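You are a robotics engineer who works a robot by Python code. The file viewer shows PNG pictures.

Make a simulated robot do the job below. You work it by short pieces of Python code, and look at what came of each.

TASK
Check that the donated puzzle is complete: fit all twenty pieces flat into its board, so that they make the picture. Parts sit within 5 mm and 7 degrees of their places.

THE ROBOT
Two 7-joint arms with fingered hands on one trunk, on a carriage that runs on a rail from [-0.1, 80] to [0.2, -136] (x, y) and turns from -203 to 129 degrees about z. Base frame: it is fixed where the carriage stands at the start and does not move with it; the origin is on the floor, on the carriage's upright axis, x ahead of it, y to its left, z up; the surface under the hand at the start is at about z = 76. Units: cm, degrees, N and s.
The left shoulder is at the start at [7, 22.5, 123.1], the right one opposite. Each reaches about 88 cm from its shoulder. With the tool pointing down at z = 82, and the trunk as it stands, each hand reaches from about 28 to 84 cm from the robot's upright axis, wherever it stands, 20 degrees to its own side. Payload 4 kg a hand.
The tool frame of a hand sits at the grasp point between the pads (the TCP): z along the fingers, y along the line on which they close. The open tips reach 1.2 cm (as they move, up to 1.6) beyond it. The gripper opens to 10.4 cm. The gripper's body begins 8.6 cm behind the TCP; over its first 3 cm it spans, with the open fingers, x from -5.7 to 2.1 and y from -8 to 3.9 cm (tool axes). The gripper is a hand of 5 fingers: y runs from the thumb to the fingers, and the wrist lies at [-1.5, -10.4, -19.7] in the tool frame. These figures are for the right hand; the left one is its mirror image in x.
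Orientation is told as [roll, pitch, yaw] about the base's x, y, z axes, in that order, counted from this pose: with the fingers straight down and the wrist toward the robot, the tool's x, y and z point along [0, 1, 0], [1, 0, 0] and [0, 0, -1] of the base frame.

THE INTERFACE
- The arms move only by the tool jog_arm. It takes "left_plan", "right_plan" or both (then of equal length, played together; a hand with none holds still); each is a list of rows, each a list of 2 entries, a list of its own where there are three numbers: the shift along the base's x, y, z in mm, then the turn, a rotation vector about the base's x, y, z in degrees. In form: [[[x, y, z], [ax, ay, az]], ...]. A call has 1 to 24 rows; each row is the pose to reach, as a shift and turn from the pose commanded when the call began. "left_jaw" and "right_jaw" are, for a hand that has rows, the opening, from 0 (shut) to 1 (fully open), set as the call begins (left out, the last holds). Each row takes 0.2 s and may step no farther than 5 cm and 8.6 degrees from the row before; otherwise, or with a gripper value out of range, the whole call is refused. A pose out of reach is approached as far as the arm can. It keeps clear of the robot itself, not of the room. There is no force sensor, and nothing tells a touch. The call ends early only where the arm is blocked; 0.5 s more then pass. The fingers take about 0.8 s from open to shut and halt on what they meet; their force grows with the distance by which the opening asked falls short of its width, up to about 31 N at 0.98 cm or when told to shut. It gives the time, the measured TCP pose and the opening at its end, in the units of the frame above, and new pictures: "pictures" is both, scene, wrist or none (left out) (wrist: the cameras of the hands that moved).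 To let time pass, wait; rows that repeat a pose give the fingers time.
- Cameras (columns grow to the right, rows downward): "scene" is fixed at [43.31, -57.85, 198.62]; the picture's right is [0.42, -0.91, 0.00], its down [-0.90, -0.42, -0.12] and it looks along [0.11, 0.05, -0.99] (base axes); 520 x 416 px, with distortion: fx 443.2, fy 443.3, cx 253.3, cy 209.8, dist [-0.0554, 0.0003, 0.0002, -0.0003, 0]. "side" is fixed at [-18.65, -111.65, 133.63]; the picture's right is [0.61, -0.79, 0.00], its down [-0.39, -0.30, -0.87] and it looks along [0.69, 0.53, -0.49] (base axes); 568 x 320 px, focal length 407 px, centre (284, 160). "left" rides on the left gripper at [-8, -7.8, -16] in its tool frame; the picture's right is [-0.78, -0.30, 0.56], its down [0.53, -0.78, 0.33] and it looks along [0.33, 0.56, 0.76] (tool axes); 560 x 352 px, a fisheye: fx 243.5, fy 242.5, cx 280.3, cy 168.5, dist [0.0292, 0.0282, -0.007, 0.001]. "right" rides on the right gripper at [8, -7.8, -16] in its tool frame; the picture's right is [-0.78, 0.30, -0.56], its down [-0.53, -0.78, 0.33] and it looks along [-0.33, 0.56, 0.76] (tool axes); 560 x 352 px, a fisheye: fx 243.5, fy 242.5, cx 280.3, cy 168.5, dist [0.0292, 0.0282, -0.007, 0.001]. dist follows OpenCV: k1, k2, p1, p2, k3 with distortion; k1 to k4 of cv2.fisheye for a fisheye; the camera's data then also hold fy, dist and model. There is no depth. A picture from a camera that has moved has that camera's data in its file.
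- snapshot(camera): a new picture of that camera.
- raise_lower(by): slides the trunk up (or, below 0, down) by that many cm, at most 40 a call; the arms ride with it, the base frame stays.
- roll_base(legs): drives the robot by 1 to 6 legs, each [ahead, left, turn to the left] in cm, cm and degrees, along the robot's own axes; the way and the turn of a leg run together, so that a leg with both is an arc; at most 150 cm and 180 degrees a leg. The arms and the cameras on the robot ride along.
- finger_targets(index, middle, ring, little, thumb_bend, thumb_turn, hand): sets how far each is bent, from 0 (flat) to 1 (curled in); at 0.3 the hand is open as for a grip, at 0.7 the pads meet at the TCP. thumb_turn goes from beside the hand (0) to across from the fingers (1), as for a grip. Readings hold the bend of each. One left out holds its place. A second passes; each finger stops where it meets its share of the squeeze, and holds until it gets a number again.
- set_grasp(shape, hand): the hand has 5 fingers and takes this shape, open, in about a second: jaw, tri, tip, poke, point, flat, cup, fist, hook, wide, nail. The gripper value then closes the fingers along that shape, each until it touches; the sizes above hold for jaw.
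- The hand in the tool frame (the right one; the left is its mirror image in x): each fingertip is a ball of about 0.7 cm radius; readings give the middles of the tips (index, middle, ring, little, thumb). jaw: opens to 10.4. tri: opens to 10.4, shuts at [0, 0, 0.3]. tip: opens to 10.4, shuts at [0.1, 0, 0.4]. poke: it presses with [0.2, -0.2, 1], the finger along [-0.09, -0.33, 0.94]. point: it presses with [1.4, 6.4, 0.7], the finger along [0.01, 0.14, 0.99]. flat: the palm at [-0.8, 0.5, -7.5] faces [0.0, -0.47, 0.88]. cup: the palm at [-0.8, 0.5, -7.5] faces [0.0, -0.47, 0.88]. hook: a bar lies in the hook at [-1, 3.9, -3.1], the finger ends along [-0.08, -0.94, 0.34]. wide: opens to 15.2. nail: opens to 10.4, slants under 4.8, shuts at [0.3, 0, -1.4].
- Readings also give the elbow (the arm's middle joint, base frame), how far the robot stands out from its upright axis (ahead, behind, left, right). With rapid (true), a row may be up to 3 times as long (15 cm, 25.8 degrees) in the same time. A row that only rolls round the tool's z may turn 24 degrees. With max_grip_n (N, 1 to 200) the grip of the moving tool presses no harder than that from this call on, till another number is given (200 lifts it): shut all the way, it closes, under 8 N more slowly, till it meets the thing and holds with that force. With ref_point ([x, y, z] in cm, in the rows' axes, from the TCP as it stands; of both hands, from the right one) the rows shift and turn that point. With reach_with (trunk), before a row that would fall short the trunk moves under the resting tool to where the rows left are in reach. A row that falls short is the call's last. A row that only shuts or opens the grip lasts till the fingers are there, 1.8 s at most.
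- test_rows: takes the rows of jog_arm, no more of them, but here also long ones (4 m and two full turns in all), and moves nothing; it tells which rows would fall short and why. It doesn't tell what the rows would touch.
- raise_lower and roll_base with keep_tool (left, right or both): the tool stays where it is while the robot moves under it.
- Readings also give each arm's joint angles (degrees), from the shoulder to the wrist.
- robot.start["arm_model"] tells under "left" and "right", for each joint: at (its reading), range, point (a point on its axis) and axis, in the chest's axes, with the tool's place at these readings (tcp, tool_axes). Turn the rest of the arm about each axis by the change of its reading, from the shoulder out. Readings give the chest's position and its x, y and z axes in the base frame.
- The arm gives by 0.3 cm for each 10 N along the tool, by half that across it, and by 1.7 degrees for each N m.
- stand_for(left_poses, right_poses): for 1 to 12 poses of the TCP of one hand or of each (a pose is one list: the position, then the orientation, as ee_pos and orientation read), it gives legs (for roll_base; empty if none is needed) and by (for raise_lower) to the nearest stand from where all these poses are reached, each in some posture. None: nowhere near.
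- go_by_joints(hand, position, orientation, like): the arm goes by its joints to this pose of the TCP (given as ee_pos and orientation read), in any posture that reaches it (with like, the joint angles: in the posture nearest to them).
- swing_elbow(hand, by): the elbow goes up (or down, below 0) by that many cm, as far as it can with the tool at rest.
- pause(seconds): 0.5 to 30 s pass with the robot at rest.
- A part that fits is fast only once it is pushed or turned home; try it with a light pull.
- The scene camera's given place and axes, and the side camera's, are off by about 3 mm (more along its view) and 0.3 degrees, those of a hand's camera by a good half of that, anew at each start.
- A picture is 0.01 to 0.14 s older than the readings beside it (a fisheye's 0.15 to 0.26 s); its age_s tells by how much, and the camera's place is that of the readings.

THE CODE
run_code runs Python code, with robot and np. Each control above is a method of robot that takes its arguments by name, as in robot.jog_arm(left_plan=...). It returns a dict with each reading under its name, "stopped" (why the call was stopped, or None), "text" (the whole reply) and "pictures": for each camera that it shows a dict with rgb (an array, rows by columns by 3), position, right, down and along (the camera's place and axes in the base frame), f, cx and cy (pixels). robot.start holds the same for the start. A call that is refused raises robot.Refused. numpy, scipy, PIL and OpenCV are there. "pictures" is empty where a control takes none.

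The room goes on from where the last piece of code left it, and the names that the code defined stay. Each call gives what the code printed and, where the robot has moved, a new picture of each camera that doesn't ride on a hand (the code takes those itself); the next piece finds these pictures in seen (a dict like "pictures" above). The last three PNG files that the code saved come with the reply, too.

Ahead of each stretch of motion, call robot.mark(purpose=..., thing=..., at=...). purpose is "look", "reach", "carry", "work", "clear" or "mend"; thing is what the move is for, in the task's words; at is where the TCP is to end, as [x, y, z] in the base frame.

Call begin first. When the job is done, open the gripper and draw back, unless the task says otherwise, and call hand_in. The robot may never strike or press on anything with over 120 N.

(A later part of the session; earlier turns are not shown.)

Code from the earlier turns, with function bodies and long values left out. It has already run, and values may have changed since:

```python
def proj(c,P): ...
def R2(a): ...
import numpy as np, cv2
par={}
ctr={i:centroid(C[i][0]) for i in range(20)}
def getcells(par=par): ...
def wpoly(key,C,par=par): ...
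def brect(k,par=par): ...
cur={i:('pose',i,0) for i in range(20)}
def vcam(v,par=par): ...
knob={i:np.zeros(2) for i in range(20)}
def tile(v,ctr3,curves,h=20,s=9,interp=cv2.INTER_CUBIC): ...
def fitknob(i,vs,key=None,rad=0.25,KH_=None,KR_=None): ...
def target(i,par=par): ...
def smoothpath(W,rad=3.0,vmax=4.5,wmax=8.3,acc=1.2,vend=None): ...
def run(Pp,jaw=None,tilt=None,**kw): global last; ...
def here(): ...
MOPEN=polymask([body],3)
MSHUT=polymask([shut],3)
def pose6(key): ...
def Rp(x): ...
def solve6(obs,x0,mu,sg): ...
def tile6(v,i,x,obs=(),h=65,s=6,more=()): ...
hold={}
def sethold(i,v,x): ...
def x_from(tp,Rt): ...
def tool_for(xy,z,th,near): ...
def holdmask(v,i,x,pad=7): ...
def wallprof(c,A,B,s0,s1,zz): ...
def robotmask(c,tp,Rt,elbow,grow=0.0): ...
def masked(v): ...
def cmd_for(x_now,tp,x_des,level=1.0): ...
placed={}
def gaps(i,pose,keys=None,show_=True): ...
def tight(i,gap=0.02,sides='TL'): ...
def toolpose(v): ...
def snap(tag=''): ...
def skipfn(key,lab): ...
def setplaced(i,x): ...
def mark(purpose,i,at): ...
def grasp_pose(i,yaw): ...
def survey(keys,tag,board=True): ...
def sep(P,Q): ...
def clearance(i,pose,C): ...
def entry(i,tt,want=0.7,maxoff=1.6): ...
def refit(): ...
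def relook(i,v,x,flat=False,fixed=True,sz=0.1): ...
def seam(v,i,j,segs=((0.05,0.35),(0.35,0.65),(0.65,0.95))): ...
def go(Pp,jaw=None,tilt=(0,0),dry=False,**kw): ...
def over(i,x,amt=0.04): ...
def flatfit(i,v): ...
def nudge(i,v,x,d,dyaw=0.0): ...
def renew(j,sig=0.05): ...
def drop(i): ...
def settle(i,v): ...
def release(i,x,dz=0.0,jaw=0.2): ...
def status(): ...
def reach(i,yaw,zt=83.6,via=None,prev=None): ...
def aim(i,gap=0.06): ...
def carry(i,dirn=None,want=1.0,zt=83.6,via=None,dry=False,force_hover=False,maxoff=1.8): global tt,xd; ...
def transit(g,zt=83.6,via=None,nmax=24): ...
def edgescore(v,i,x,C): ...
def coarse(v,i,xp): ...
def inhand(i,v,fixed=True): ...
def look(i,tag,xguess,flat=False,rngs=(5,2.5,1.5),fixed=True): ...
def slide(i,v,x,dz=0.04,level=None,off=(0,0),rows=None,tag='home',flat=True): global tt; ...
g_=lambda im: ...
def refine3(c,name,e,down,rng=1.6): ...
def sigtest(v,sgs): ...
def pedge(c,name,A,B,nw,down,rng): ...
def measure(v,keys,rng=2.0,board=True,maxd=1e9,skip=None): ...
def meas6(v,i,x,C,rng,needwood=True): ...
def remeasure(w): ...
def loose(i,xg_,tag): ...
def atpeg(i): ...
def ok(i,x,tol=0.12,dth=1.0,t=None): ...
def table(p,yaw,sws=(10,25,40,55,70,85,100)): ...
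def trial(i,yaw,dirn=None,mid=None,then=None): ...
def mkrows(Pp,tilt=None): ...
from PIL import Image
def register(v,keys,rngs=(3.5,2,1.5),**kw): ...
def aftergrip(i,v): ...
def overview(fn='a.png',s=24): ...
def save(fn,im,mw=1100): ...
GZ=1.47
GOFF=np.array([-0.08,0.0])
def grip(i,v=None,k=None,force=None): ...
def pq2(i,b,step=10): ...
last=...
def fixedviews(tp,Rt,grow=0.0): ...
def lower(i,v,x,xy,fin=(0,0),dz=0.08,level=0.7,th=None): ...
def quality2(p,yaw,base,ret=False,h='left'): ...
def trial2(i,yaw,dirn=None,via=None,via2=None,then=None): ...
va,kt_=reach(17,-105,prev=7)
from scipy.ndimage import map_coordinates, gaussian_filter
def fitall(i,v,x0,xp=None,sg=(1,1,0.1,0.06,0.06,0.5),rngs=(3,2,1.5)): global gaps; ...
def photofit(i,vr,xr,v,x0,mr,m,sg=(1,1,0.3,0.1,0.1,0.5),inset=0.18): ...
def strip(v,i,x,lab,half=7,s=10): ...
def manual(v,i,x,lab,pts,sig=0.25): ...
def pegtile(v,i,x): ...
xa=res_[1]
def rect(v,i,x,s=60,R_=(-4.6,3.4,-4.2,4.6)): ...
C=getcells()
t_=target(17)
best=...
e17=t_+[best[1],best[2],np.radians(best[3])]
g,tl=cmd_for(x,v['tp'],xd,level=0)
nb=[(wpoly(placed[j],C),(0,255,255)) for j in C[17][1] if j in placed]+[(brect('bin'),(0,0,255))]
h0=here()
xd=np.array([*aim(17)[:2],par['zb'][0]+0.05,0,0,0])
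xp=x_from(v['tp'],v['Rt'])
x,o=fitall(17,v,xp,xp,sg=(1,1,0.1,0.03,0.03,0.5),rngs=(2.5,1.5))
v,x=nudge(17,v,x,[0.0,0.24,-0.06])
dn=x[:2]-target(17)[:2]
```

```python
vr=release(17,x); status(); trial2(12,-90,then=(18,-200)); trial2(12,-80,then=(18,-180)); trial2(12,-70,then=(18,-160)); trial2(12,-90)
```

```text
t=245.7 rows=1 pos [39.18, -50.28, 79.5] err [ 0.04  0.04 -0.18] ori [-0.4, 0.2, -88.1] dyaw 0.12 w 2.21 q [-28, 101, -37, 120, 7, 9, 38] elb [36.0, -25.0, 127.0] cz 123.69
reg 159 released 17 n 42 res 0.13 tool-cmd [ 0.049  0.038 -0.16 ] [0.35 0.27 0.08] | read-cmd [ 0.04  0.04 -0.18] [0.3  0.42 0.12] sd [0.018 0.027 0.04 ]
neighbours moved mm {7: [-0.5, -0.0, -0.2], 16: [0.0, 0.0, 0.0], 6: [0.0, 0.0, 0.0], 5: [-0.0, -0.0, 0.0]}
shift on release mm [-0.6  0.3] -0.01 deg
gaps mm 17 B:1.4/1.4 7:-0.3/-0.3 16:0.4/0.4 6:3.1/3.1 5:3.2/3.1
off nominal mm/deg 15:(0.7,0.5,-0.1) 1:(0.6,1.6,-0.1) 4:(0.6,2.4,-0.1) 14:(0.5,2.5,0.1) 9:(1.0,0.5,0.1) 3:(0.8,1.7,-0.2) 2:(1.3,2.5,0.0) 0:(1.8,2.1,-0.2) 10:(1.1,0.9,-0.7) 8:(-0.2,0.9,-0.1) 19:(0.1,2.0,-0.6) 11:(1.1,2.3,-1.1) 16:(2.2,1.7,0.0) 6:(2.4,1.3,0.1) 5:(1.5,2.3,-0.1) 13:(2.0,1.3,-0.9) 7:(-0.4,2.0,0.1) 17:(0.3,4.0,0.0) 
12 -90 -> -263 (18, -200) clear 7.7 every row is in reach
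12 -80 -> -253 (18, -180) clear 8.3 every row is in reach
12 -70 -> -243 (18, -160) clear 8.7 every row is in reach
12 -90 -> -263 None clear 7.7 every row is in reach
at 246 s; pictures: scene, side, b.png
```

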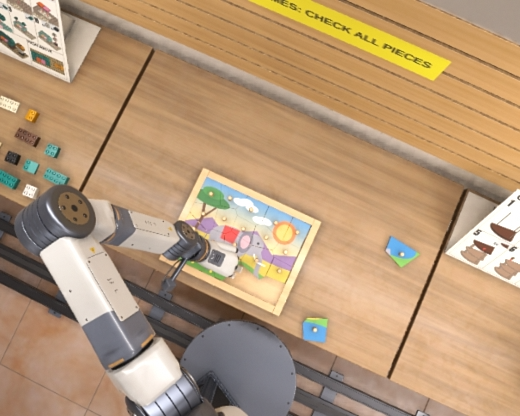

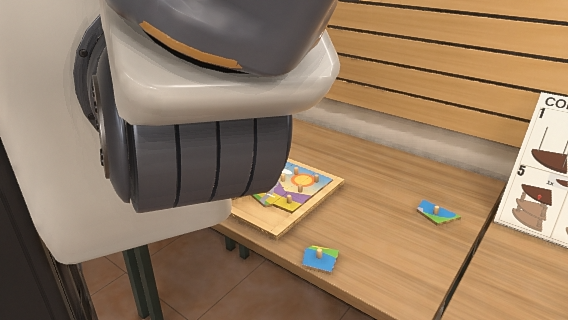

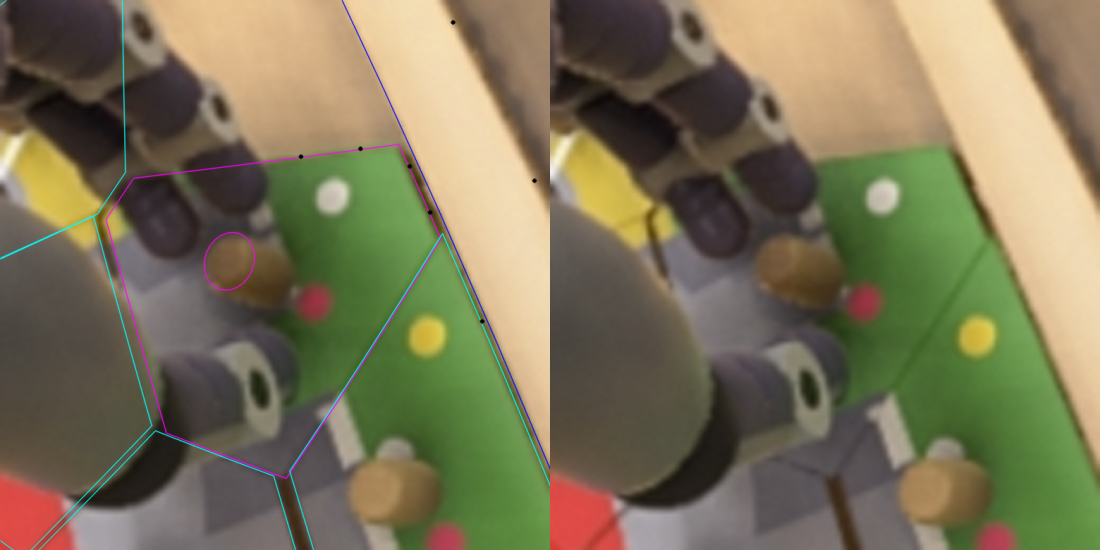

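```python
bias=np.array([0.05,0.12,-0.17]); va,kt_=reach(12,-75,prev=17); trial2(12,-75,then=(18,-200))
```

```text
rows 16 clear 8.5 max turn 1.2 every row is in reach
t=250.8 rows=16 pos [62.37, -93.35, 78.13] err [ 0.1  -0.08 -0.27] ori [-0.4, 0.0, -74.9] dyaw 0.10 w 2.21 q [44, 15, -44, 60, -126, 54, 154] elb [42.0, -58.0, 101.0] cz 123.67
reg 160 around 12 n 6 res 0.16 tool-cmd [ 0.    -0.204  0.   ] [-0.02  0.26  0.1 ] | read-cmd [ 0.1  -0.08 -0.27] [-0.1   0.39  0.1 ] sd [0.037 0.038 0.038]
peg shift [-0.03  0.01] peg foot in tool [ 0.036 -0.312  1.64 ] tips [[-0.89, 1.76, 0.41], [0.86, 1.86, 0.4], [-0.02, -1.84, 0.32]]
board moved? [0.003 0.047] -0.038 deg sd [0.0124 0.0123 0.0008]
N 4724 robust chi 0.52 le155:48/0.10px le156:48/0.14px le159:46/0.09px le160:6/0.14px sc162:2/0.20px
zt 76.755 zr 77.534 zb 77.768 g 0.055 HW [23.915 31.904] bin [24.115 32.157] cam [-0.0057 -0.0608 -0.4613 -0.0009 -0.0023 -0.0007]
gaps mm 17 B:1.3/1.3 7:-0.3/-0.2 16:0.4/0.4 6:3.0/3.1 5:3.1/3.1
off nominal mm/deg 15:(0.6,0.5,-0.1) 1:(0.6,1.6,-0.1) 4:(0.5,2.4,-0.1) 14:(0.5,2.5,0.1) 9:(1.0,0.5,0.1) 3:(0.8,1.7,-0.2) 2:(1.2,2.5,0.0) 0:(1.8,2.1,-0.2) 10:(1.1,0.9,-0.7) 8:(-0.3,0.9,-0.1) 19:(0.0,2.0,-0.6) 11:(1.1,2.4,-1.1) 16:(2.2,1.6,0.0) 6:(2.3,1.3,0.1) 5:(1.5,2.3,-0.1) 13:(1.9,1.6,-1.2) 7:(-0.5,1.9,0.1) 17:(0.3,4.0,0.0) 
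reg 160 around 12 n 6 res 0.14 tool-cmd [ 0.005 -0.198 -0.01 ] [-0.02  0.26  0.1 ] | read-cmd [ 0.1  -0.08 -0.27] [-0.1   0.39  0.1 ] sd [0.037 0.038 0.038]
peg foot in tool [ 0.03 -0.31  1.63]
12 -75 -> -248 (18, -200) clear 8.5 every row is in reach
at 251 s; pictures: scene, side, a.png
```

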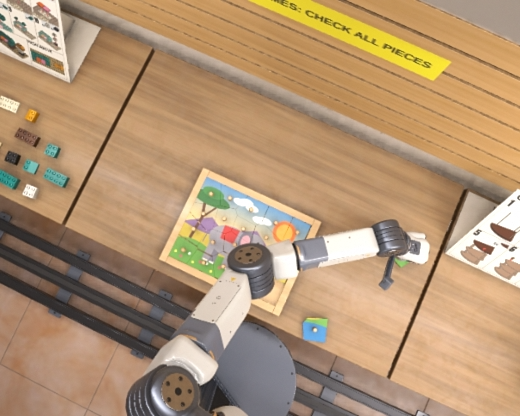

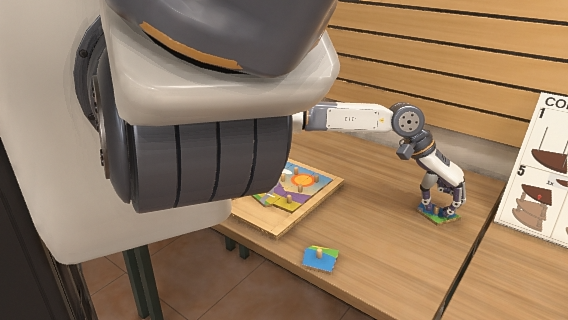

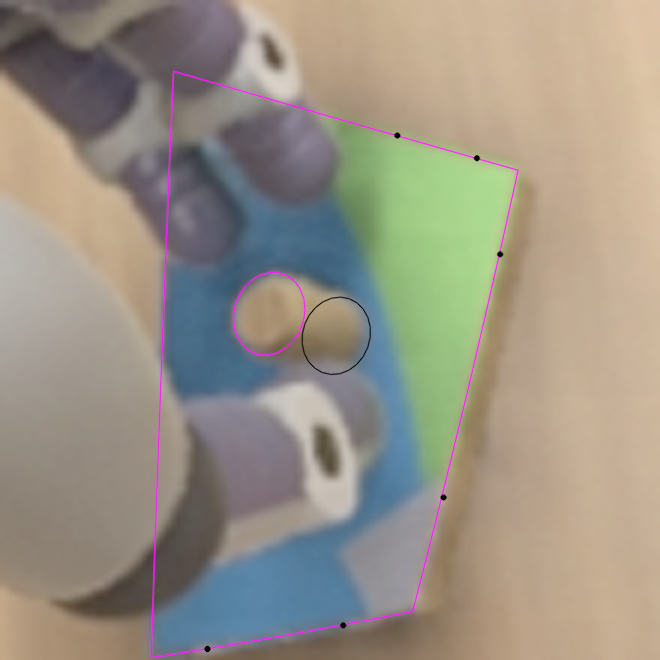

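```python
d=va['Rt']@(np.array([0.03,-0.29,1.55])-np.r_[GOFF+[0,0.03],GZ]); print(d.round(2)); run(np.array([here()+[d[0]*0.95,d[1]*0.95,d[2]*0.8,0]]))
vg,xg=grip(12)
```

```text
[ 0.02  0.34 -0.08]
t=251.5 rows=1 pos [62.41, -92.98, 78.15] err [ 0.12 -0.03 -0.18] ori [-0.1, 0.0, -74.9] dyaw 0.10 w 2.21 q [43, 16, -44, 61, -126, 54, 154] elb [41.0, -58.0, 101.0] cz 123.67
t=253.0 rows=1 pos [62.42, -93.0, 78.16] err [ 0.13 -0.05 -0.17] ori [-0.2, -0.1, -74.9] dyaw 0.10 w 0.51 q [43, 16, -44, 61, -126, 54, 154] elb [41.0, -58.0, 101.0] cz 123.67
[[-0.87, 0.89, 0.39], [0.86, 0.61, 0.36], [0.09, -1.11, 0.3]] [0.68, 0.7, 0.98, 0.99, 0.67, 1.0]
no landmarks; tool-cmd [ 0.06 -0.06 -0.13]
fit6 12 n 8 rms 0.03 [ 62.801 -92.971  76.853] [ -0.17   0.22 174.77] sd [0.015 0.009 0.028] [0.38 0.33 0.22]
moved by [-0.11  0.02  0.1 ] [-0.2  0.2  2.2]
peg foot in tool [-0.264  0.084  1.35 ]
at 253 s; pictures: scene, side, b.png
```

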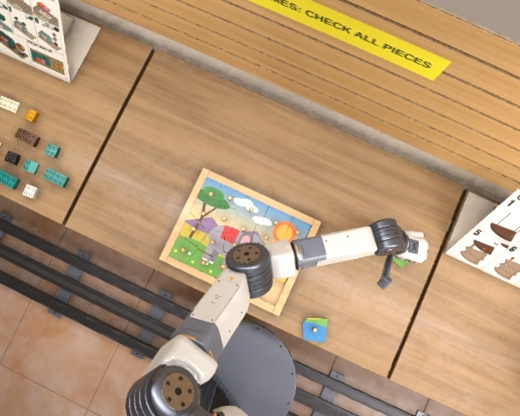

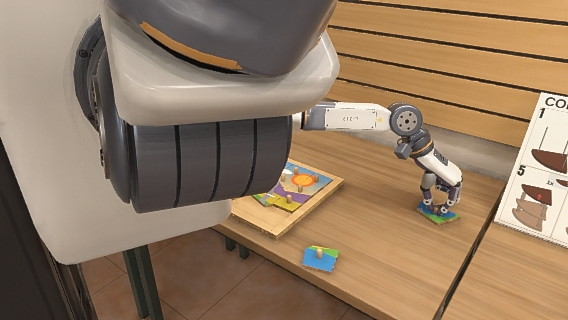

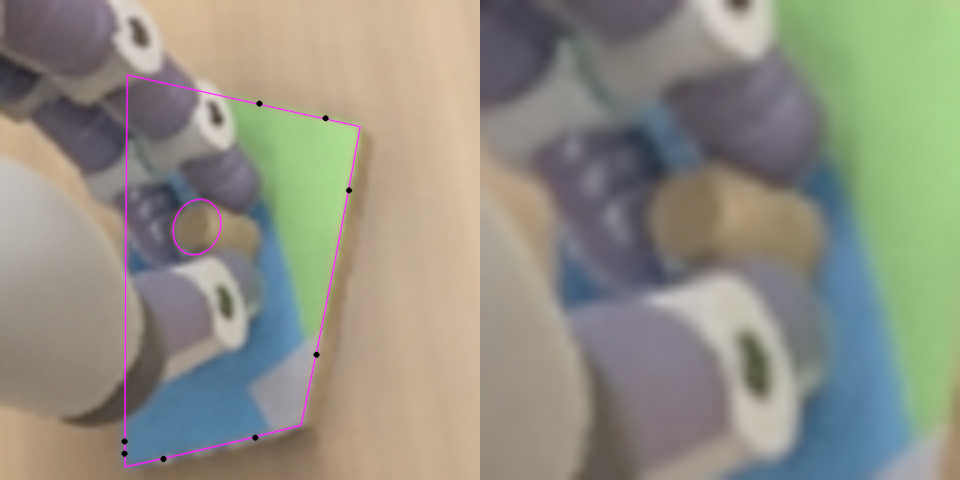

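```python
bias=np.array([0.05,0.05,-0.22]); carry(12,want=0.3,maxoff=0.7); print(np.array(last['left_fingertips'])[[0,1,4]].tolist()); v,x=look(12,'entry 12',xd)
```

```text
aim 12 offset from nominal mm [1.6 1.9] -0.03 deg
gaps mm 12 B:2.6/2.7 17:2.5/2.6 5:0.8/0.7
entry offset [-0.09  0.05] clearance 0.17
hover [  38.19  -57.     80.59 -249.73]
rows 24 clear 8.8 max turn 9.7 every row is in reach
t=258.3 rows=24 pos [38.25, -56.93, 80.29] err [ 0.06  0.07 -0.3 ] ori [-0.1, 0.0, 110.2] dyaw -0.07 w 0.48 q [55, 56, -96, 121, -109, 104, 30] elb [44.0, -37.0, 111.0] cz 123.42
[[-0.87, 0.89, 0.39], [0.86, 0.61, 0.36], [0.09, -1.11, 0.3]]
reg 164 entry 12 n 48 res 0.12 tool-cmd [ 0.07   0.073 -0.26 ] [ 0.07 -0.19 -0.01] | read-cmd [ 0.06  0.07 -0.3 ] [ 0.03 -0.09 -0.07] sd [0.02  0.022 0.011]
pred [ 37.814 -57.007  78.977] [ 0.24 -0.12 -0.07]
fit6 12 n 6 rms 0.03 [ 37.809 -57.027  78.973] [ 0.34 -0.85  0.76] sd [0.053 0.008 0.079] [0.81 0.77 0.33]
fit6 12 n 6 rms 0.03 [ 37.809 -57.026  78.973] [ 0.3  -0.85  0.78] sd [0.065 0.009 0.098] [0.83 0.83 0.34]
gaps mm 12 B:2.6/1.3 17:2.9/2.0 5:2.1/1.1
peg foot in tool [-0.25  0.08  1.35] lowest edge above floor 1.15
at 258 s; pictures: scene, side, a.png
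```

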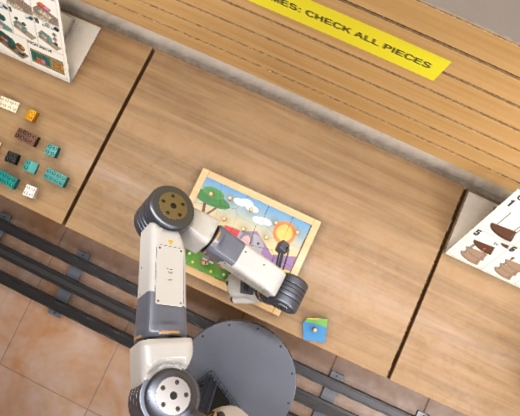

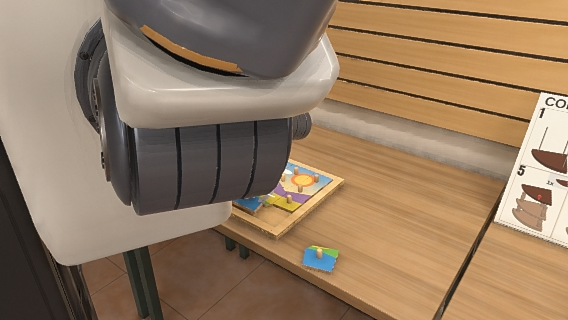

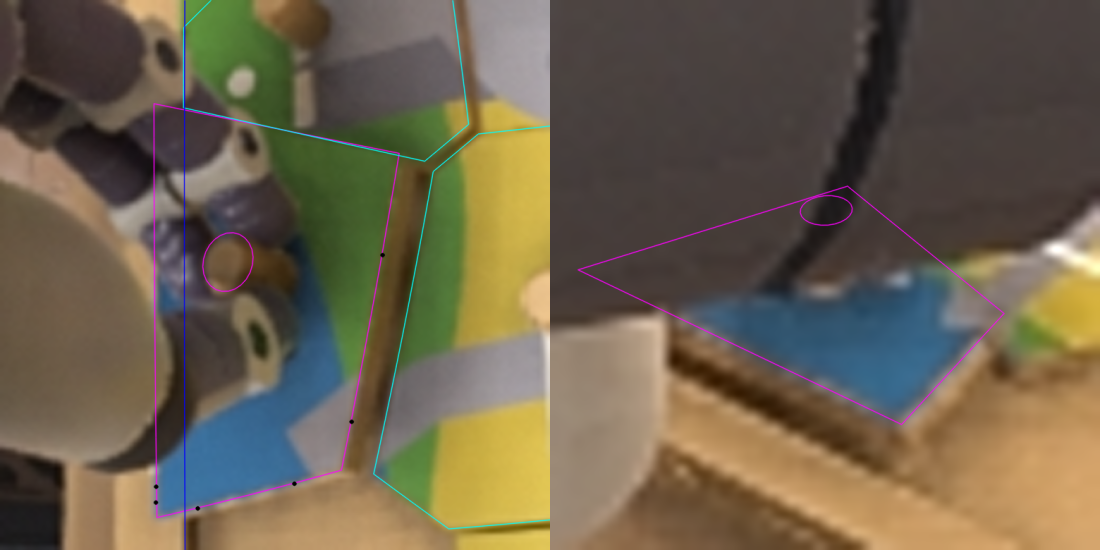

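```python
v,x=lower(12,v,x,xd[:2]+[-0.01,0.01],fin=(0.0,0.03),level=0.4); ok(12,x); dn=x[:2]-target(12)[:2]
if dn[1]>0.13 and np.linalg.norm(dn)<0.35 and x[2]-par['zb'][0]<0.22: vr=release(12,x,dz=0.04); status()
```

```text
aim 12 offset from nominal mm [1.6 1.9] -0.03 deg
step [-0.02 -0.   -1.13 -0.83] fin [0.   0.03] tilt [-0.1  0.3]
peg foot in tool [-0.252  0.08   1.345]
t=259.4 rows=4 pos [38.25, -56.99, 79.32] err [ 0.08 -0.02 -0.14] ori [-0.1, 0.0, 109.8] dyaw 0.36 w 0.48 q [54, 55, -97, 120, -110, 103, 29] elb [44.0, -38.0, 111.0] cz 123.42
[[-0.87, 0.89, 0.39], [0.86, 0.61, 0.36], [0.09, -1.11, 0.3]]
reg 165 home 12 n 48 res 0.08 tool-cmd [ 0.135  0.009 -0.179] [ 0.13 -0.53  0.33] | read-cmd [ 0.08 -0.02 -0.14] [ 0.14 -0.44  0.36] sd [0.019 0.021 0.01 ]
pred [ 37.855 -57.059  77.926] [ 0.24 -0.85  0.28]
fit6 12 n 4 rms 0.03 [ 37.853 -57.06   77.927] [ 0.22 -0.83  0.27] sd [0.033 0.009 0.036] [0.6  0.66 0.3 ]
gaps mm 12 B:2.6/2.2 17:2.6/2.3 5:1.3/0.8
aim 12 offset from nominal mm [1.6 1.9] -0.03 deg
from aim mm [-0.2  0.2] from nominal [1.4 2.1] 0.32 deg height 0.16
t=260.7 rows=1 pos [38.41, -56.93, 79.3] err [ 0.24  0.04 -0.2 ] ori [-0.2, 0.0, 109.8] dyaw 0.36 w 2.21 q [54, 55, -97, 120, -110, 103, 29] elb [44.0, -38.0, 111.0] cz 123.42
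reg 166 released 12 n 48 res 0.08 tool-cmd [ 0.119 -0.009 -0.247] [ 0.1  -0.54  0.35] | read-cmd [ 0.24  0.04 -0.2 ] [ 0.17 -0.53  0.36] sd [0.019 0.02  0.01 ]
neighbours moved mm {17: [0.0, 0.0, 0.0], 5: [-0.0, -0.1, 0.0]}
shift on release mm [ 0.  -0.1] -1.16 deg
gaps mm 12 B:1.8/3.2 17:1.8/2.9 5:0.6/1.4
off nominal mm/deg 15:(0.6,0.5,-0.1) 1:(0.6,1.6,-0.1) 4:(0.5,2.4,-0.1) 14:(0.5,2.5,0.1) 9:(1.0,0.5,0.1) 3:(0.8,1.7,-0.2) 2:(1.2,2.5,0.0) 0:(1.8,2.1,-0.2) 10:(1.1,0.9,-0.7) 8:(-0.3,0.9,-0.1) 19:(0.0,2.0,-0.6) 11:(1.1,2.4,-1.1) 16:(2.2,1.6,0.0) 6:(2.3,1.3,0.1) 5:(1.4,2.2,-0.1) 13:(1.9,1.6,-1.2) 7:(-0.5,1.9,0.1) 17:(0.3,4.0,0.0) 12:(1.4,2.0,-0.9)
at 261 s; pictures: scene, side, a.png, b.png
```

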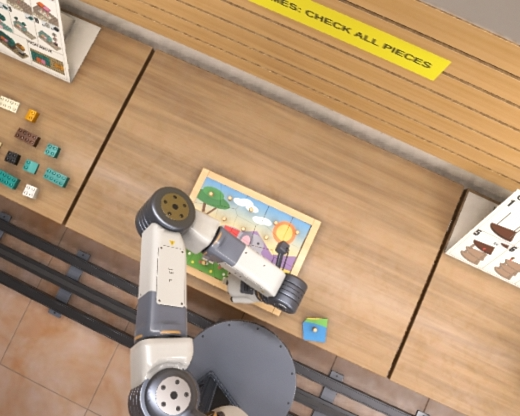

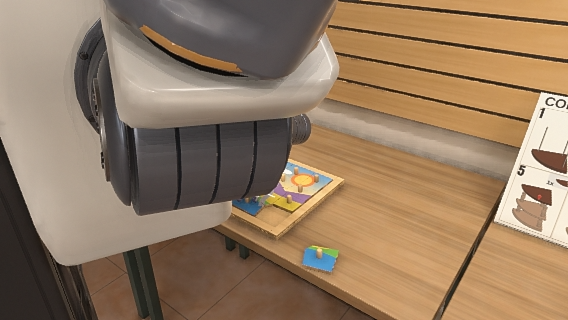

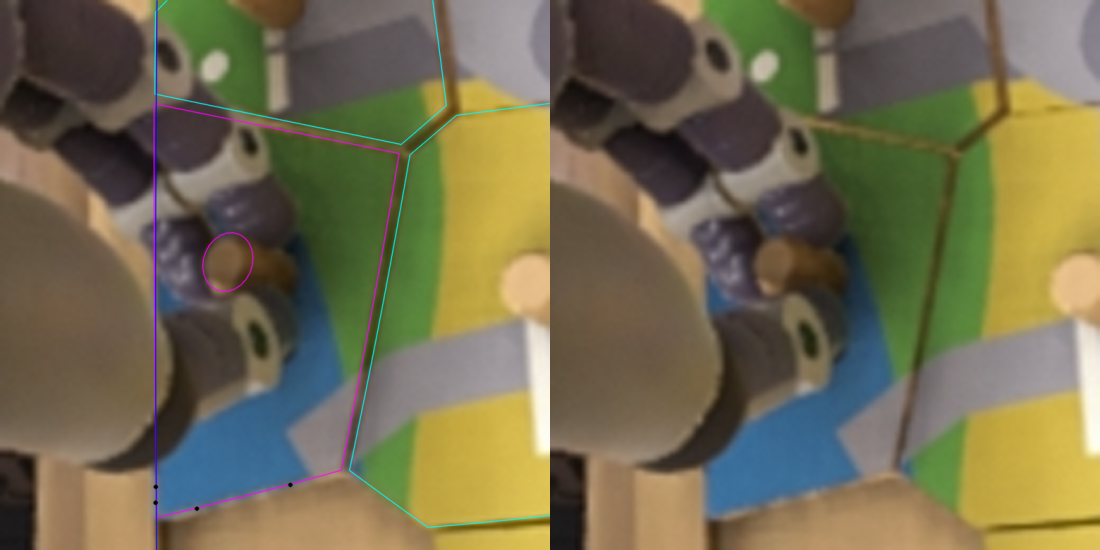

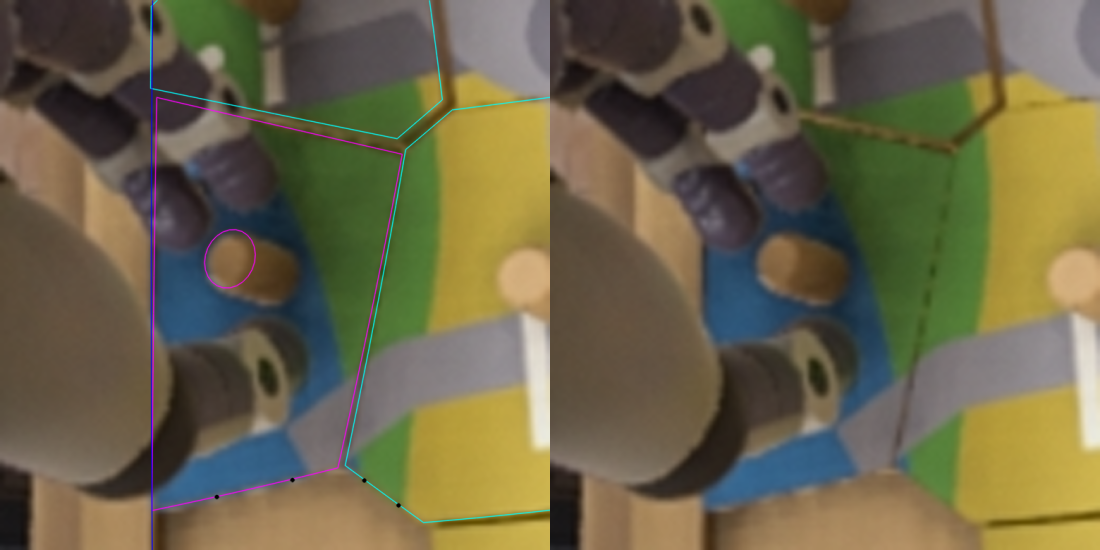

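```python
trial2(18,-230); bias=np.array([0.1,0.05,-0.18]); va,kt_=reach(18,-230,prev=12)
```

```text
18 -230 -> -247 None clear 31.8 every row is in reach
rows 11 clear 31.8 max turn 3.5 every row is in reach
t=263.3 rows=11 pos [34.01, -79.7, 78.32] err [ 0.13  0.25 -0.08] ori [-0.4, -0.2, 130.0] dyaw 0.00 w 2.26 q [60, 18, -98, 90, -89, 97, 53] elb [46.0, -59.0, 107.0] cz 123.92
reg 167 around 18 n 34 res 0.14 tool-cmd [ 0.058  0.092 -0.079] [ 0.36 -0.24  0.01] | read-cmd [ 0.13  0.25 -0.08] [ 0.41 -0.18 -0.  ] sd [0.025 0.022 0.019]
peg shift [0.09 0.  ] peg foot in tool [-0.143 -0.115  1.571] tips [[-0.86, 1.81, 0.31], [0.88, 1.85, 0.43], [-0.06, -1.89, 0.28]]
board moved? [0.006 0.044] -0.038 deg sd [0.0127 0.0138 0.0009]
N 4856 robust chi 0.52 sc162:2/0.21px le164:48/0.08px le166:50/0.06px le167:34/0.11px
zt 76.756 zr 77.536 zb 77.767 g 0.054 HW [23.912 31.899] bin [24.115 32.155] cam [-0.0065 -0.0576 -0.4628 -0.0009 -0.0024 -0.0008]
gaps mm 12 B:2.0/3.6 17:1.6/2.7 5:0.3/1.2
off nominal mm/deg 15:(0.6,0.5,-0.1) 1:(0.6,1.6,-0.1) 4:(0.5,2.4,-0.1) 14:(0.5,2.4,0.1) 9:(1.0,0.5,0.1) 3:(0.8,1.7,-0.2) 2:(1.2,2.5,0.0) 0:(1.8,2.1,-0.2) 10:(1.1,0.9,-0.7) 8:(-0.3,0.8,-0.1) 19:(0.1,2.1,-0.7) 11:(1.1,2.5,-1.1) 16:(2.2,1.6,0.1) 6:(2.3,1.3,0.1) 5:(1.4,2.3,-0.1) 13:(1.9,1.8,-1.0) 7:(-0.4,1.9,0.0) 17:(0.3,4.0,0.0) 12:(1.7,2.0,-0.9) 
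reg 167 around 18 n 34 res 0.11 tool-cmd [ 0.056  0.096 -0.08 ] [ 0.36 -0.25  0.01] | read-cmd [ 0.13  0.25 -0.08] [ 0.41 -0.18 -0.  ] sd [0.025 0.022 0.019]
peg foot in tool [-0.14 -0.12  1.57]
at 263 s; pictures: scene, side, a.png
```

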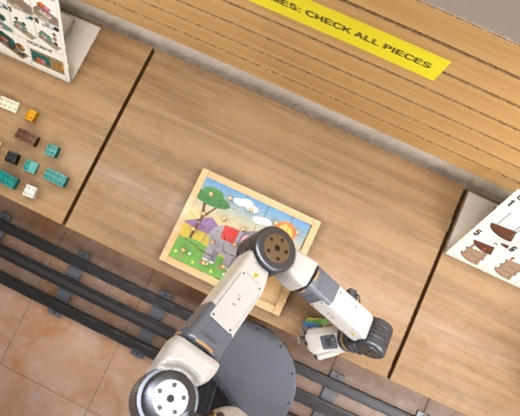

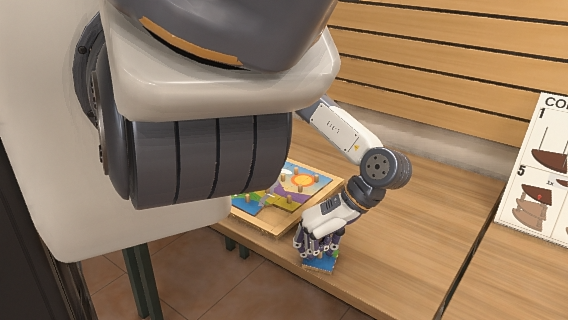

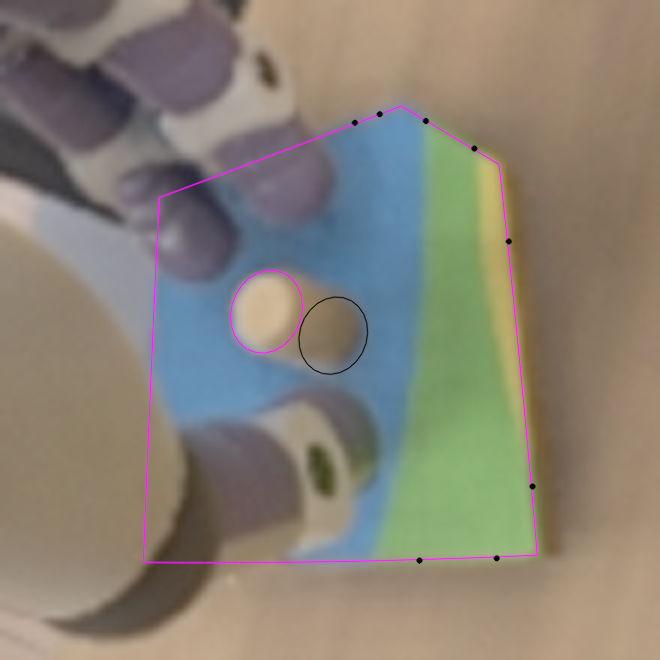

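```python
vg,xg=grip(18,va,kt_); assert (hold['p']+hold['R']@np.r_[knob[18],0])[2]<1.64
bias=np.array([0.09,0.02,-0.22]); carry(18,want=0.3,maxoff=0.5); print(np.array(last['left_fingertips'])[[0,1,4]].tolist()); v,x=look(18,'entry 18',xd)
```

```text
t=264.8 rows=1 pos [34.02, -79.66, 78.36] err [ 0.14  0.29 -0.04] ori [-0.4, -0.1, 130.0] dyaw 0.00 w 0.47 q [60, 18, -98, 90, -89, 97, 53] elb [46.0, -59.0, 107.0] cz 123.92
[[-0.87, 0.81, 0.44], [1.0, 0.9, 0.41], [0.06, -1.12, 0.32]] [0.69, 0.7, 0.98, 0.99, 0.67, 1.0]
reg 170 grip 18 n 26 res 0.09 tool-cmd [ 0.144  0.104 -0.221] [ 0.28 -0.32  0.06] | read-cmd [ 0.14  0.29 -0.04] [ 0.33 -0.24 -0.  ] sd [0.038 0.024 0.034]
fit6 18 n 8 rms 0.11 [ 33.965 -80.019  76.747] [-0.34  0.07 16.87] sd [0.014 0.008 0.019] [0.33 0.42 0.21]
moved by [-0.07  0.09 -0.01] [-0.3  0.1 -0.5]
peg foot in tool [-0.074  0.051  1.439]
aim 18 offset from nominal mm [1.6 2.1] -0.03 deg
gaps mm 18 B:2.6/2.6 12:1.5/0.8 5:1.2/1.1 13:1.8/0.9 R:3.3/3.4
entry offset [-0.08 -0.13] clearance 0.18
hover [  38.44  -64.42   80.67 -246.87]
rows 9 clear 32.0 max turn 4.0 every row is in reach
t=267.1 rows=9 pos [38.51, -64.41, 80.42] err [ 0.07  0.01 -0.25] ori [-0.1, 0.2, 113.4] dyaw 0.27 w 0.4 q [65, 42, -104, 113, -98, 100, 37] elb [47.0, -45.0, 112.0] cz 123.55
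[[-0.87, 0.81, 0.44], [0.91, 0.71, 0.27], [0.06, -1.12, 0.32]]
reg 171 entry 18 n 50 res 0.07 tool-cmd [-0.002 -0.029 -0.213] [-0.09 -0.11  0.36] | read-cmd [ 0.07  0.01 -0.25] [-0.14 -0.17  0.27] sd [0.035 0.019 0.018]
pred [ 38.329 -64.605  79.024] [-0.58  0.45  0.3 ]
fit6 18 n 6 rms 0.11 [ 38.317 -64.633  79.055] [ 0.1  -0.85 -1.28] sd [0.035 0.027 0.075] [1.98 1.87 0.71]
fit6 18 n 8 rms 0.11 [ 38.321 -64.636  79.116] [-0.78  0.73 -1.29] sd [0.025 0.018 0.076] [1.45 0.9  0.42]
gaps mm 18 B:0.2/1.5 12:2.8/3.1 5:3.6/4.0 13:3.2/3.5 R:0.5/1.9
peg foot in tool [-0.06  0.02  1.35] lowest edge above floor 1.28
at 267 s; pictures: scene, side, b.png, a.png
```

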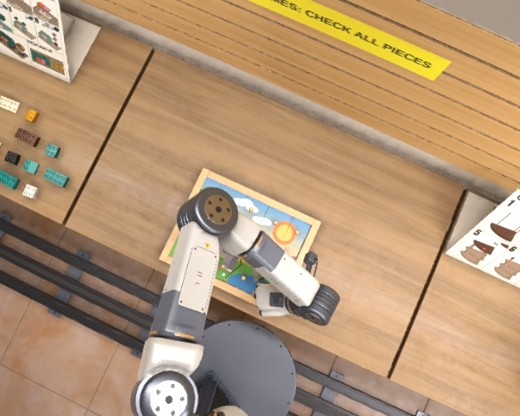

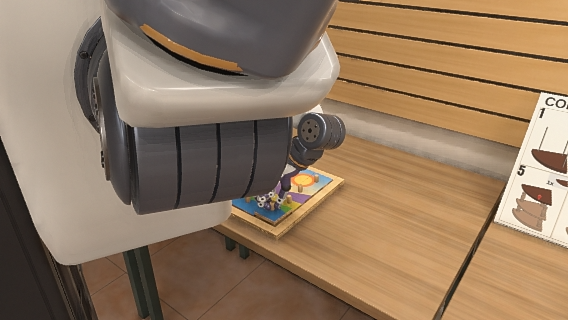

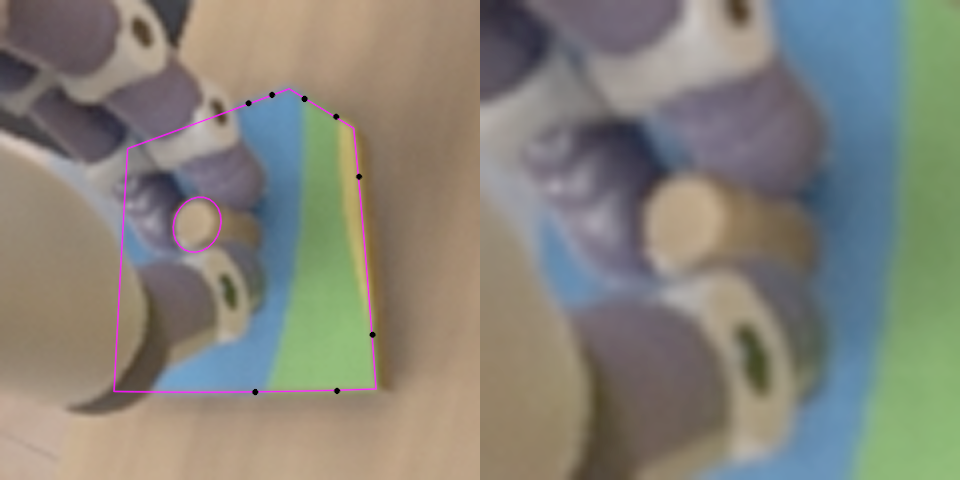

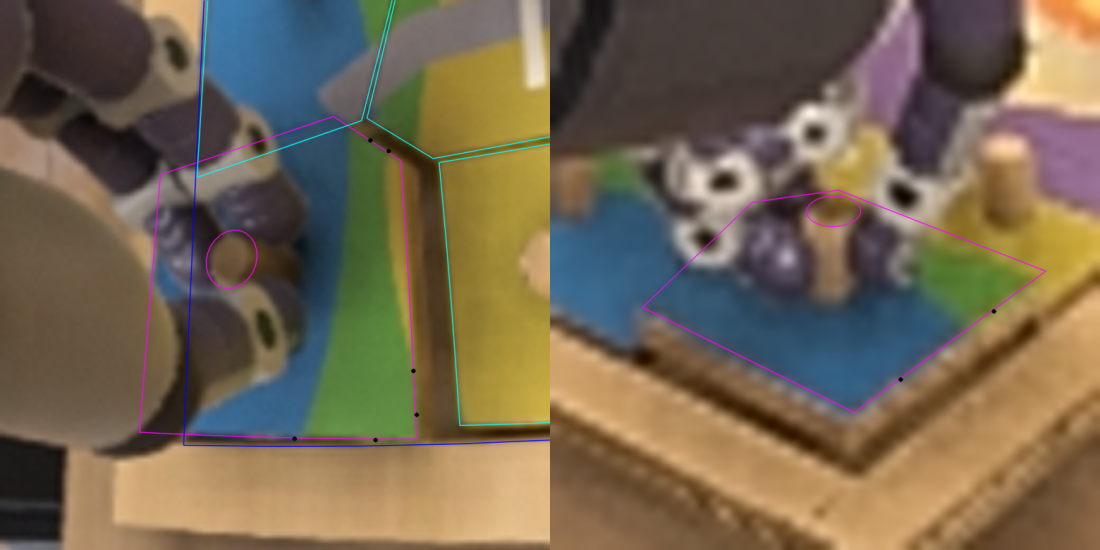

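```python
x=np.array([38.32,-64.635,79.07,*np.radians([-0.4,0.2,-1.29])])
v,x=lower(18,v,x,xd[:2]+[-0.01,0.04],fin=(0.0,0.0),level=0,dz=0.06); ok(18,x)
```

```text
aim 18 offset from nominal mm [1.6 2.1] -0.03 deg
step [ 0.08  0.12 -1.24  1.23] fin [0. 0.] tilt [0. 0.]
peg foot in tool [-0.058  0.021  1.392]
t=268.3 rows=5 pos [38.6, -64.28, 79.29] err [ 0.07  0.02 -0.14] ori [-0.1, 0.1, 114.3] dyaw -0.05 w 0.44 q [64, 42, -104, 111, -99, 99, 37] elb [48.0, -45.0, 111.0] cz 123.55
[[-0.87, 0.81, 0.44], [0.9, 0.87, 0.35], [0.1, -1.07, 0.34]]
reg 172 home 18 n 46 res 0.08 tool-cmd [ 0.026  0.005 -0.151] [-0.1  -0.23  0.16] | read-cmd [ 0.07  0.02 -0.14] [-0.05 -0.14 -0.05] sd [0.034 0.018 0.017]
pred [ 38.437 -64.479  77.889] [-0.41  0.08 -0.26]
fit6 18 n 4 rms 0.11 [ 38.408 -64.523  77.9  ] [-0.35 -0.1  -0.63] sd [0.024 0.02  0.038] [0.65 0.65 0.4 ]
gaps mm 18 B:1.4/2.1 12:2.1/1.9 5:2.3/2.5 13:2.5/2.2 R:2.0/2.7
aim 18 offset from nominal mm [1.6 2.1] -0.03 deg
from aim mm [-0.8 -1. ] from nominal [0.7 1.1] -0.57 deg height 0.13
at 268 s; pictures: scene, side, a.png
```

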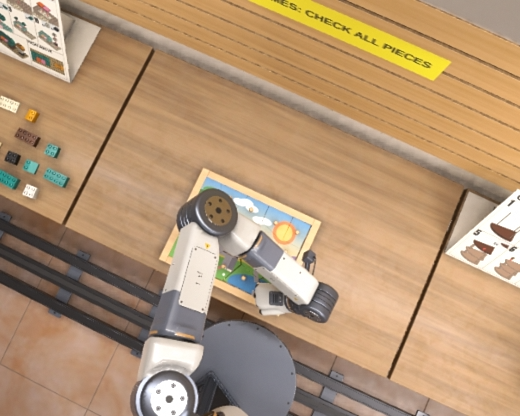

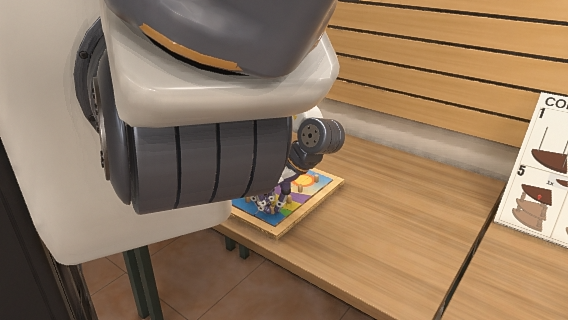

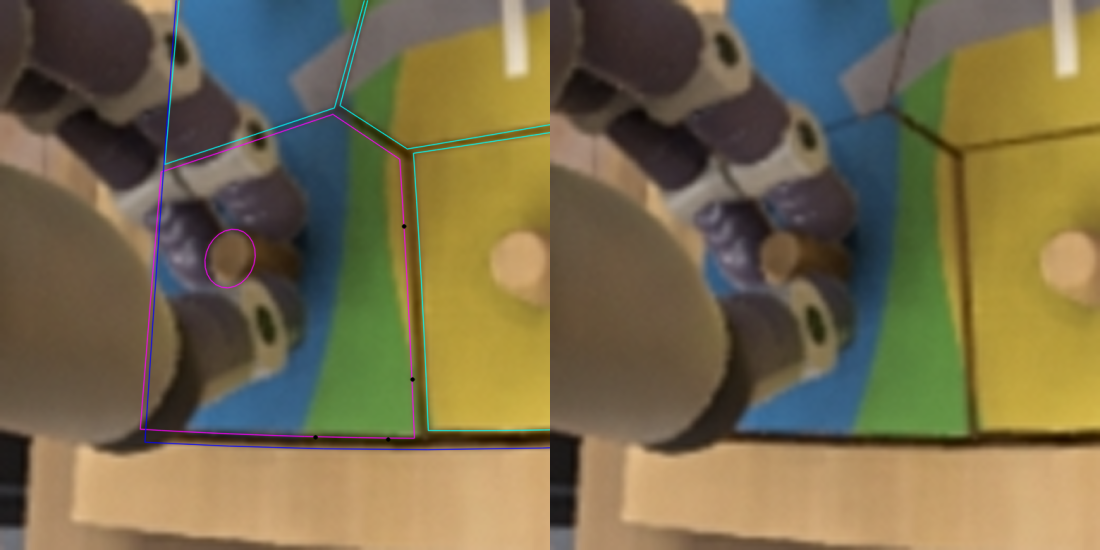

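```python
vr=release(18,x); status()
h0=here(); g=np.array([44.0,-74.0,93.0,-250.0]); robot.mark(purpose='clear',thing='finished puzzle',at=[44.0,-74.0,93.0])
go(smoothpath([h0,[h0[0],h0[1],84.5,h0[3]],g]))
v=snap('final'); v['mask']=MOPEN; register(v,list(cur.values()),rngs=(5,2.5,1.5),skip=skipfn); vf=v
Image.fromarray(v['c']['rgb']).resize((1400,880),Image.LANCZOS).save('a.png')
```

```text
t=269.6 rows=1 pos [38.6, -64.26, 79.3] err [ 0.07  0.04 -0.13] ori [-0.1, 0.1, 114.3] dyaw -0.05 w 2.18 q [64, 42, -104, 111, -99, 99, 37] elb [47.0, -45.0, 112.0] cz 123.55
reg 173 released 18 n 46 res 0.09 tool-cmd [ 0.023  0.019 -0.223] [-0.09 -0.24  0.15] | read-cmd [ 0.07  0.04 -0.13] [-0.05 -0.14 -0.05] sd [0.034 0.02  0.018]
neighbours moved mm {12: [-0.1, 0.0, 0.0], 5: [0.0, 0.0, 0.0], 13: [0.0, 0.1, -0.1]}
shift on release mm [0. 0.] 0.00 deg
gaps mm 18 B:1.4/2.1 12:2.1/1.9 5:2.3/2.5 13:2.5/2.1 R:2.0/2.7
off nominal mm/deg 15:(0.6,0.5,-0.1) 1:(0.6,1.6,-0.1) 4:(0.5,2.4,-0.1) 14:(0.5,2.4,0.1) 9:(1.0,0.5,0.1) 3:(0.8,1.7,-0.2) 2:(1.2,2.5,0.0) 0:(1.8,2.1,-0.2) 10:(1.1,0.9,-0.7) 8:(-0.3,0.8,-0.1) 19:(0.1,2.1,-0.7) 11:(1.1,2.5,-1.1) 16:(2.2,1.6,0.1) 6:(2.3,1.3,0.1) 5:(1.4,2.3,-0.1) 13:(1.9,1.9,-1.0) 7:(-0.4,1.9,0.0) 17:(0.3,4.0,0.0) 12:(1.7,2.0,-0.9) 18:(0.7,1.1,-0.6) 
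rows 8 clear 30.6 max turn 1.2 every row is in reach
t=271.7 rows=8 pos [44.09, -73.86, 92.67] err [ 0.09  0.14 -0.33] ori [-0.2, 0.0, 110.3] dyaw 0.30 w 2.18 q [92, 29, -112, 104, -74, 101, 31] elb [51.0, -55.0, 124.0] cz 123.72
reg 174 final n 64 res 0.12 tool-cmd [ 0.058  0.098 -0.297] [-0.09 -0.27  0.38] | read-cmd [ 0.09  0.14 -0.33] [ 0.07 -0.19  0.3 ] sd [0.05  0.029 0.022]
at 272 s; pictures: scene, side, b.png, a.png
```

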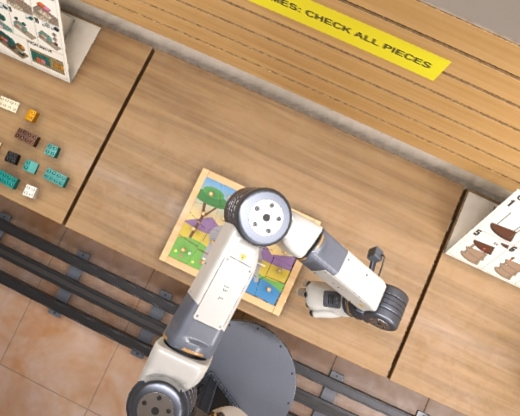

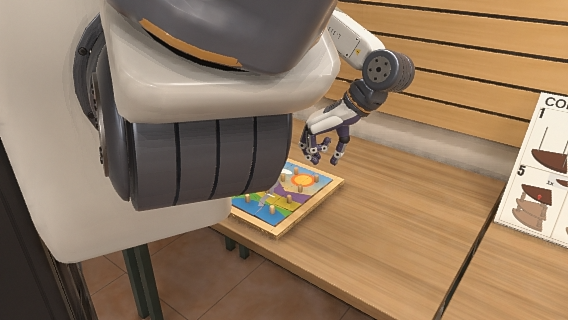

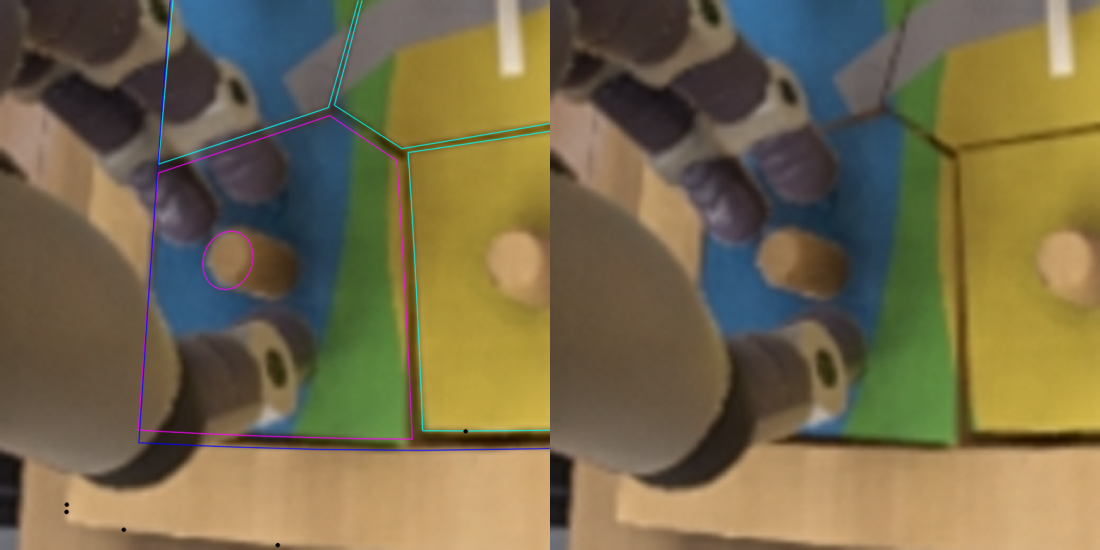

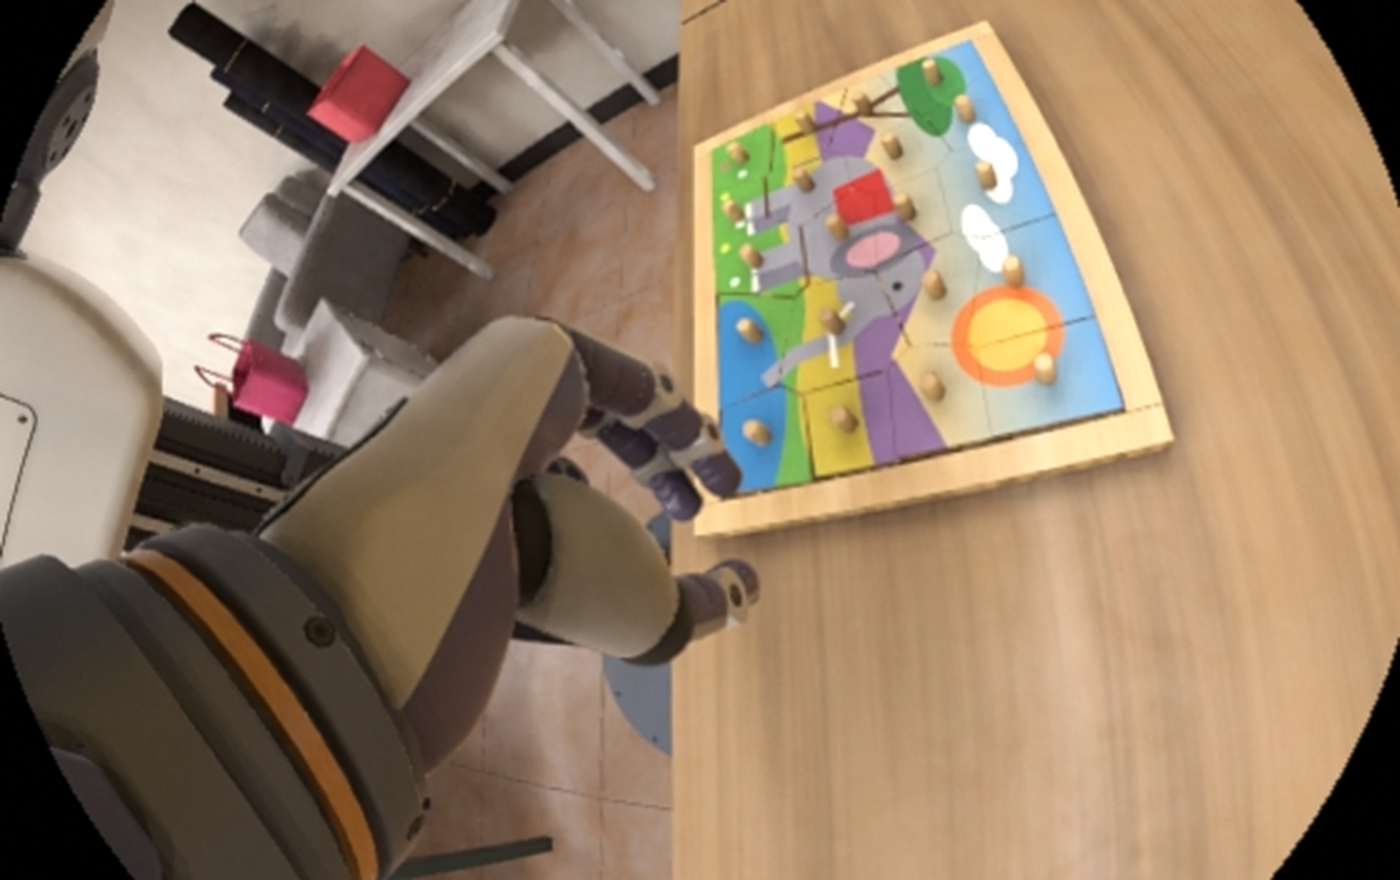

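```python
c=vcam(vf); s=34; bx,by,_=par['board']; X,Y=np.meshgrid(bx+14-np.arange(28*s)/s,by+18-np.arange(36*s)/s,indexing='ij'); u=proj(c,np.stack([X,Y,0*X+par['zb'][0]],-1).reshape(-1,3))
im=np.stack([map_coordinates(c['rgb'][...,j].astype(float),[u[:,1],u[:,0]],order=3) for j in range(3)],-1).reshape(*X.shape,3).clip(0,255).astype(np.uint8); im=np.ascontiguousarray(im); im2=im.copy()
C=getcells(); out=[]
for i in range(20):
    P=(C[i][0]-ctr[i])@R2(par[cur[i]][2]).T+par[cur[i]][:2]; cv2.polylines(im2,[np.round(np.c_[(by+18-P[:,1])*s,(bx+14-P[:,0])*s]*16).astype(np.int32)],True,(255,0,255),1,cv2.LINE_AA,4)
    d,sc=fitknob(i,[dict(vf,mask=None)],rad=0.2); e=par[cur[i]]-target(i); out.append((i,round(np.hypot(*e[:2])*10,1),round(np.degrees(e[2]),1),(d*10).round(1).tolist()))
for o_ in out: print('piece %d: %.1f mm, %.1f deg off; peg vs model mm %s'%o_)
save('a.png',im,mw=1300); save('b.png',im2,mw=1300)
```

```text
piece 0: 2.7 mm, -0.2 deg off; peg vs model mm [0.5, 1.2]
piece 1: 1.7 mm, -0.1 deg off; peg vs model mm [0.1, -2.7]
piece 2: 2.8 mm, 0.0 deg off; peg vs model mm [0.4, 0.8]
piece 3: 1.8 mm, -0.2 deg off; peg vs model mm [0.1, -1.0]
piece 4: 2.4 mm, -0.1 deg off; peg vs model mm [-0.3, -1.4]
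piece 5: 2.7 mm, -0.1 deg off; peg vs model mm [-0.1, 0.7]
piece 6: 2.7 mm, 0.1 deg off; peg vs model mm [0.6, 0.3]
piece 7: 2.0 mm, 0.0 deg off; peg vs model mm [-0.5, -1.0]
piece 8: 0.9 mm, -0.1 deg off; peg vs model mm [1.2, -2.3]
piece 9: 1.1 mm, 0.1 deg off; peg vs model mm [1.2, -2.8]
piece 10: 1.4 mm, -0.7 deg off; peg vs model mm [1.3, -1.6]
piece 11: 2.8 mm, -1.1 deg off; peg vs model mm [-0.2, 0.1]
piece 12: 2.6 mm, -0.9 deg off; peg vs model mm [-1.0, 0.4]
piece 13: 2.7 mm, -1.0 deg off; peg vs model mm [0.4, -0.2]
piece 14: 2.5 mm, 0.1 deg off; peg vs model mm [0.6, -2.9]
piece 15: 0.8 mm, -0.1 deg off; peg vs model mm [0.6, -0.6]
piece 16: 2.7 mm, 0.1 deg off; peg vs model mm [0.0, -1.3]
piece 17: 4.0 mm, 0.0 deg off; peg vs model mm [0.7, -0.2]
piece 18: 1.3 mm, -0.6 deg off; peg vs model mm [-0.3, 1.3]
piece 19: 2.1 mm, -0.7 deg off; peg vs model mm [1.6, 0.4]
at 272 s; pictures: a.png, b.png
```

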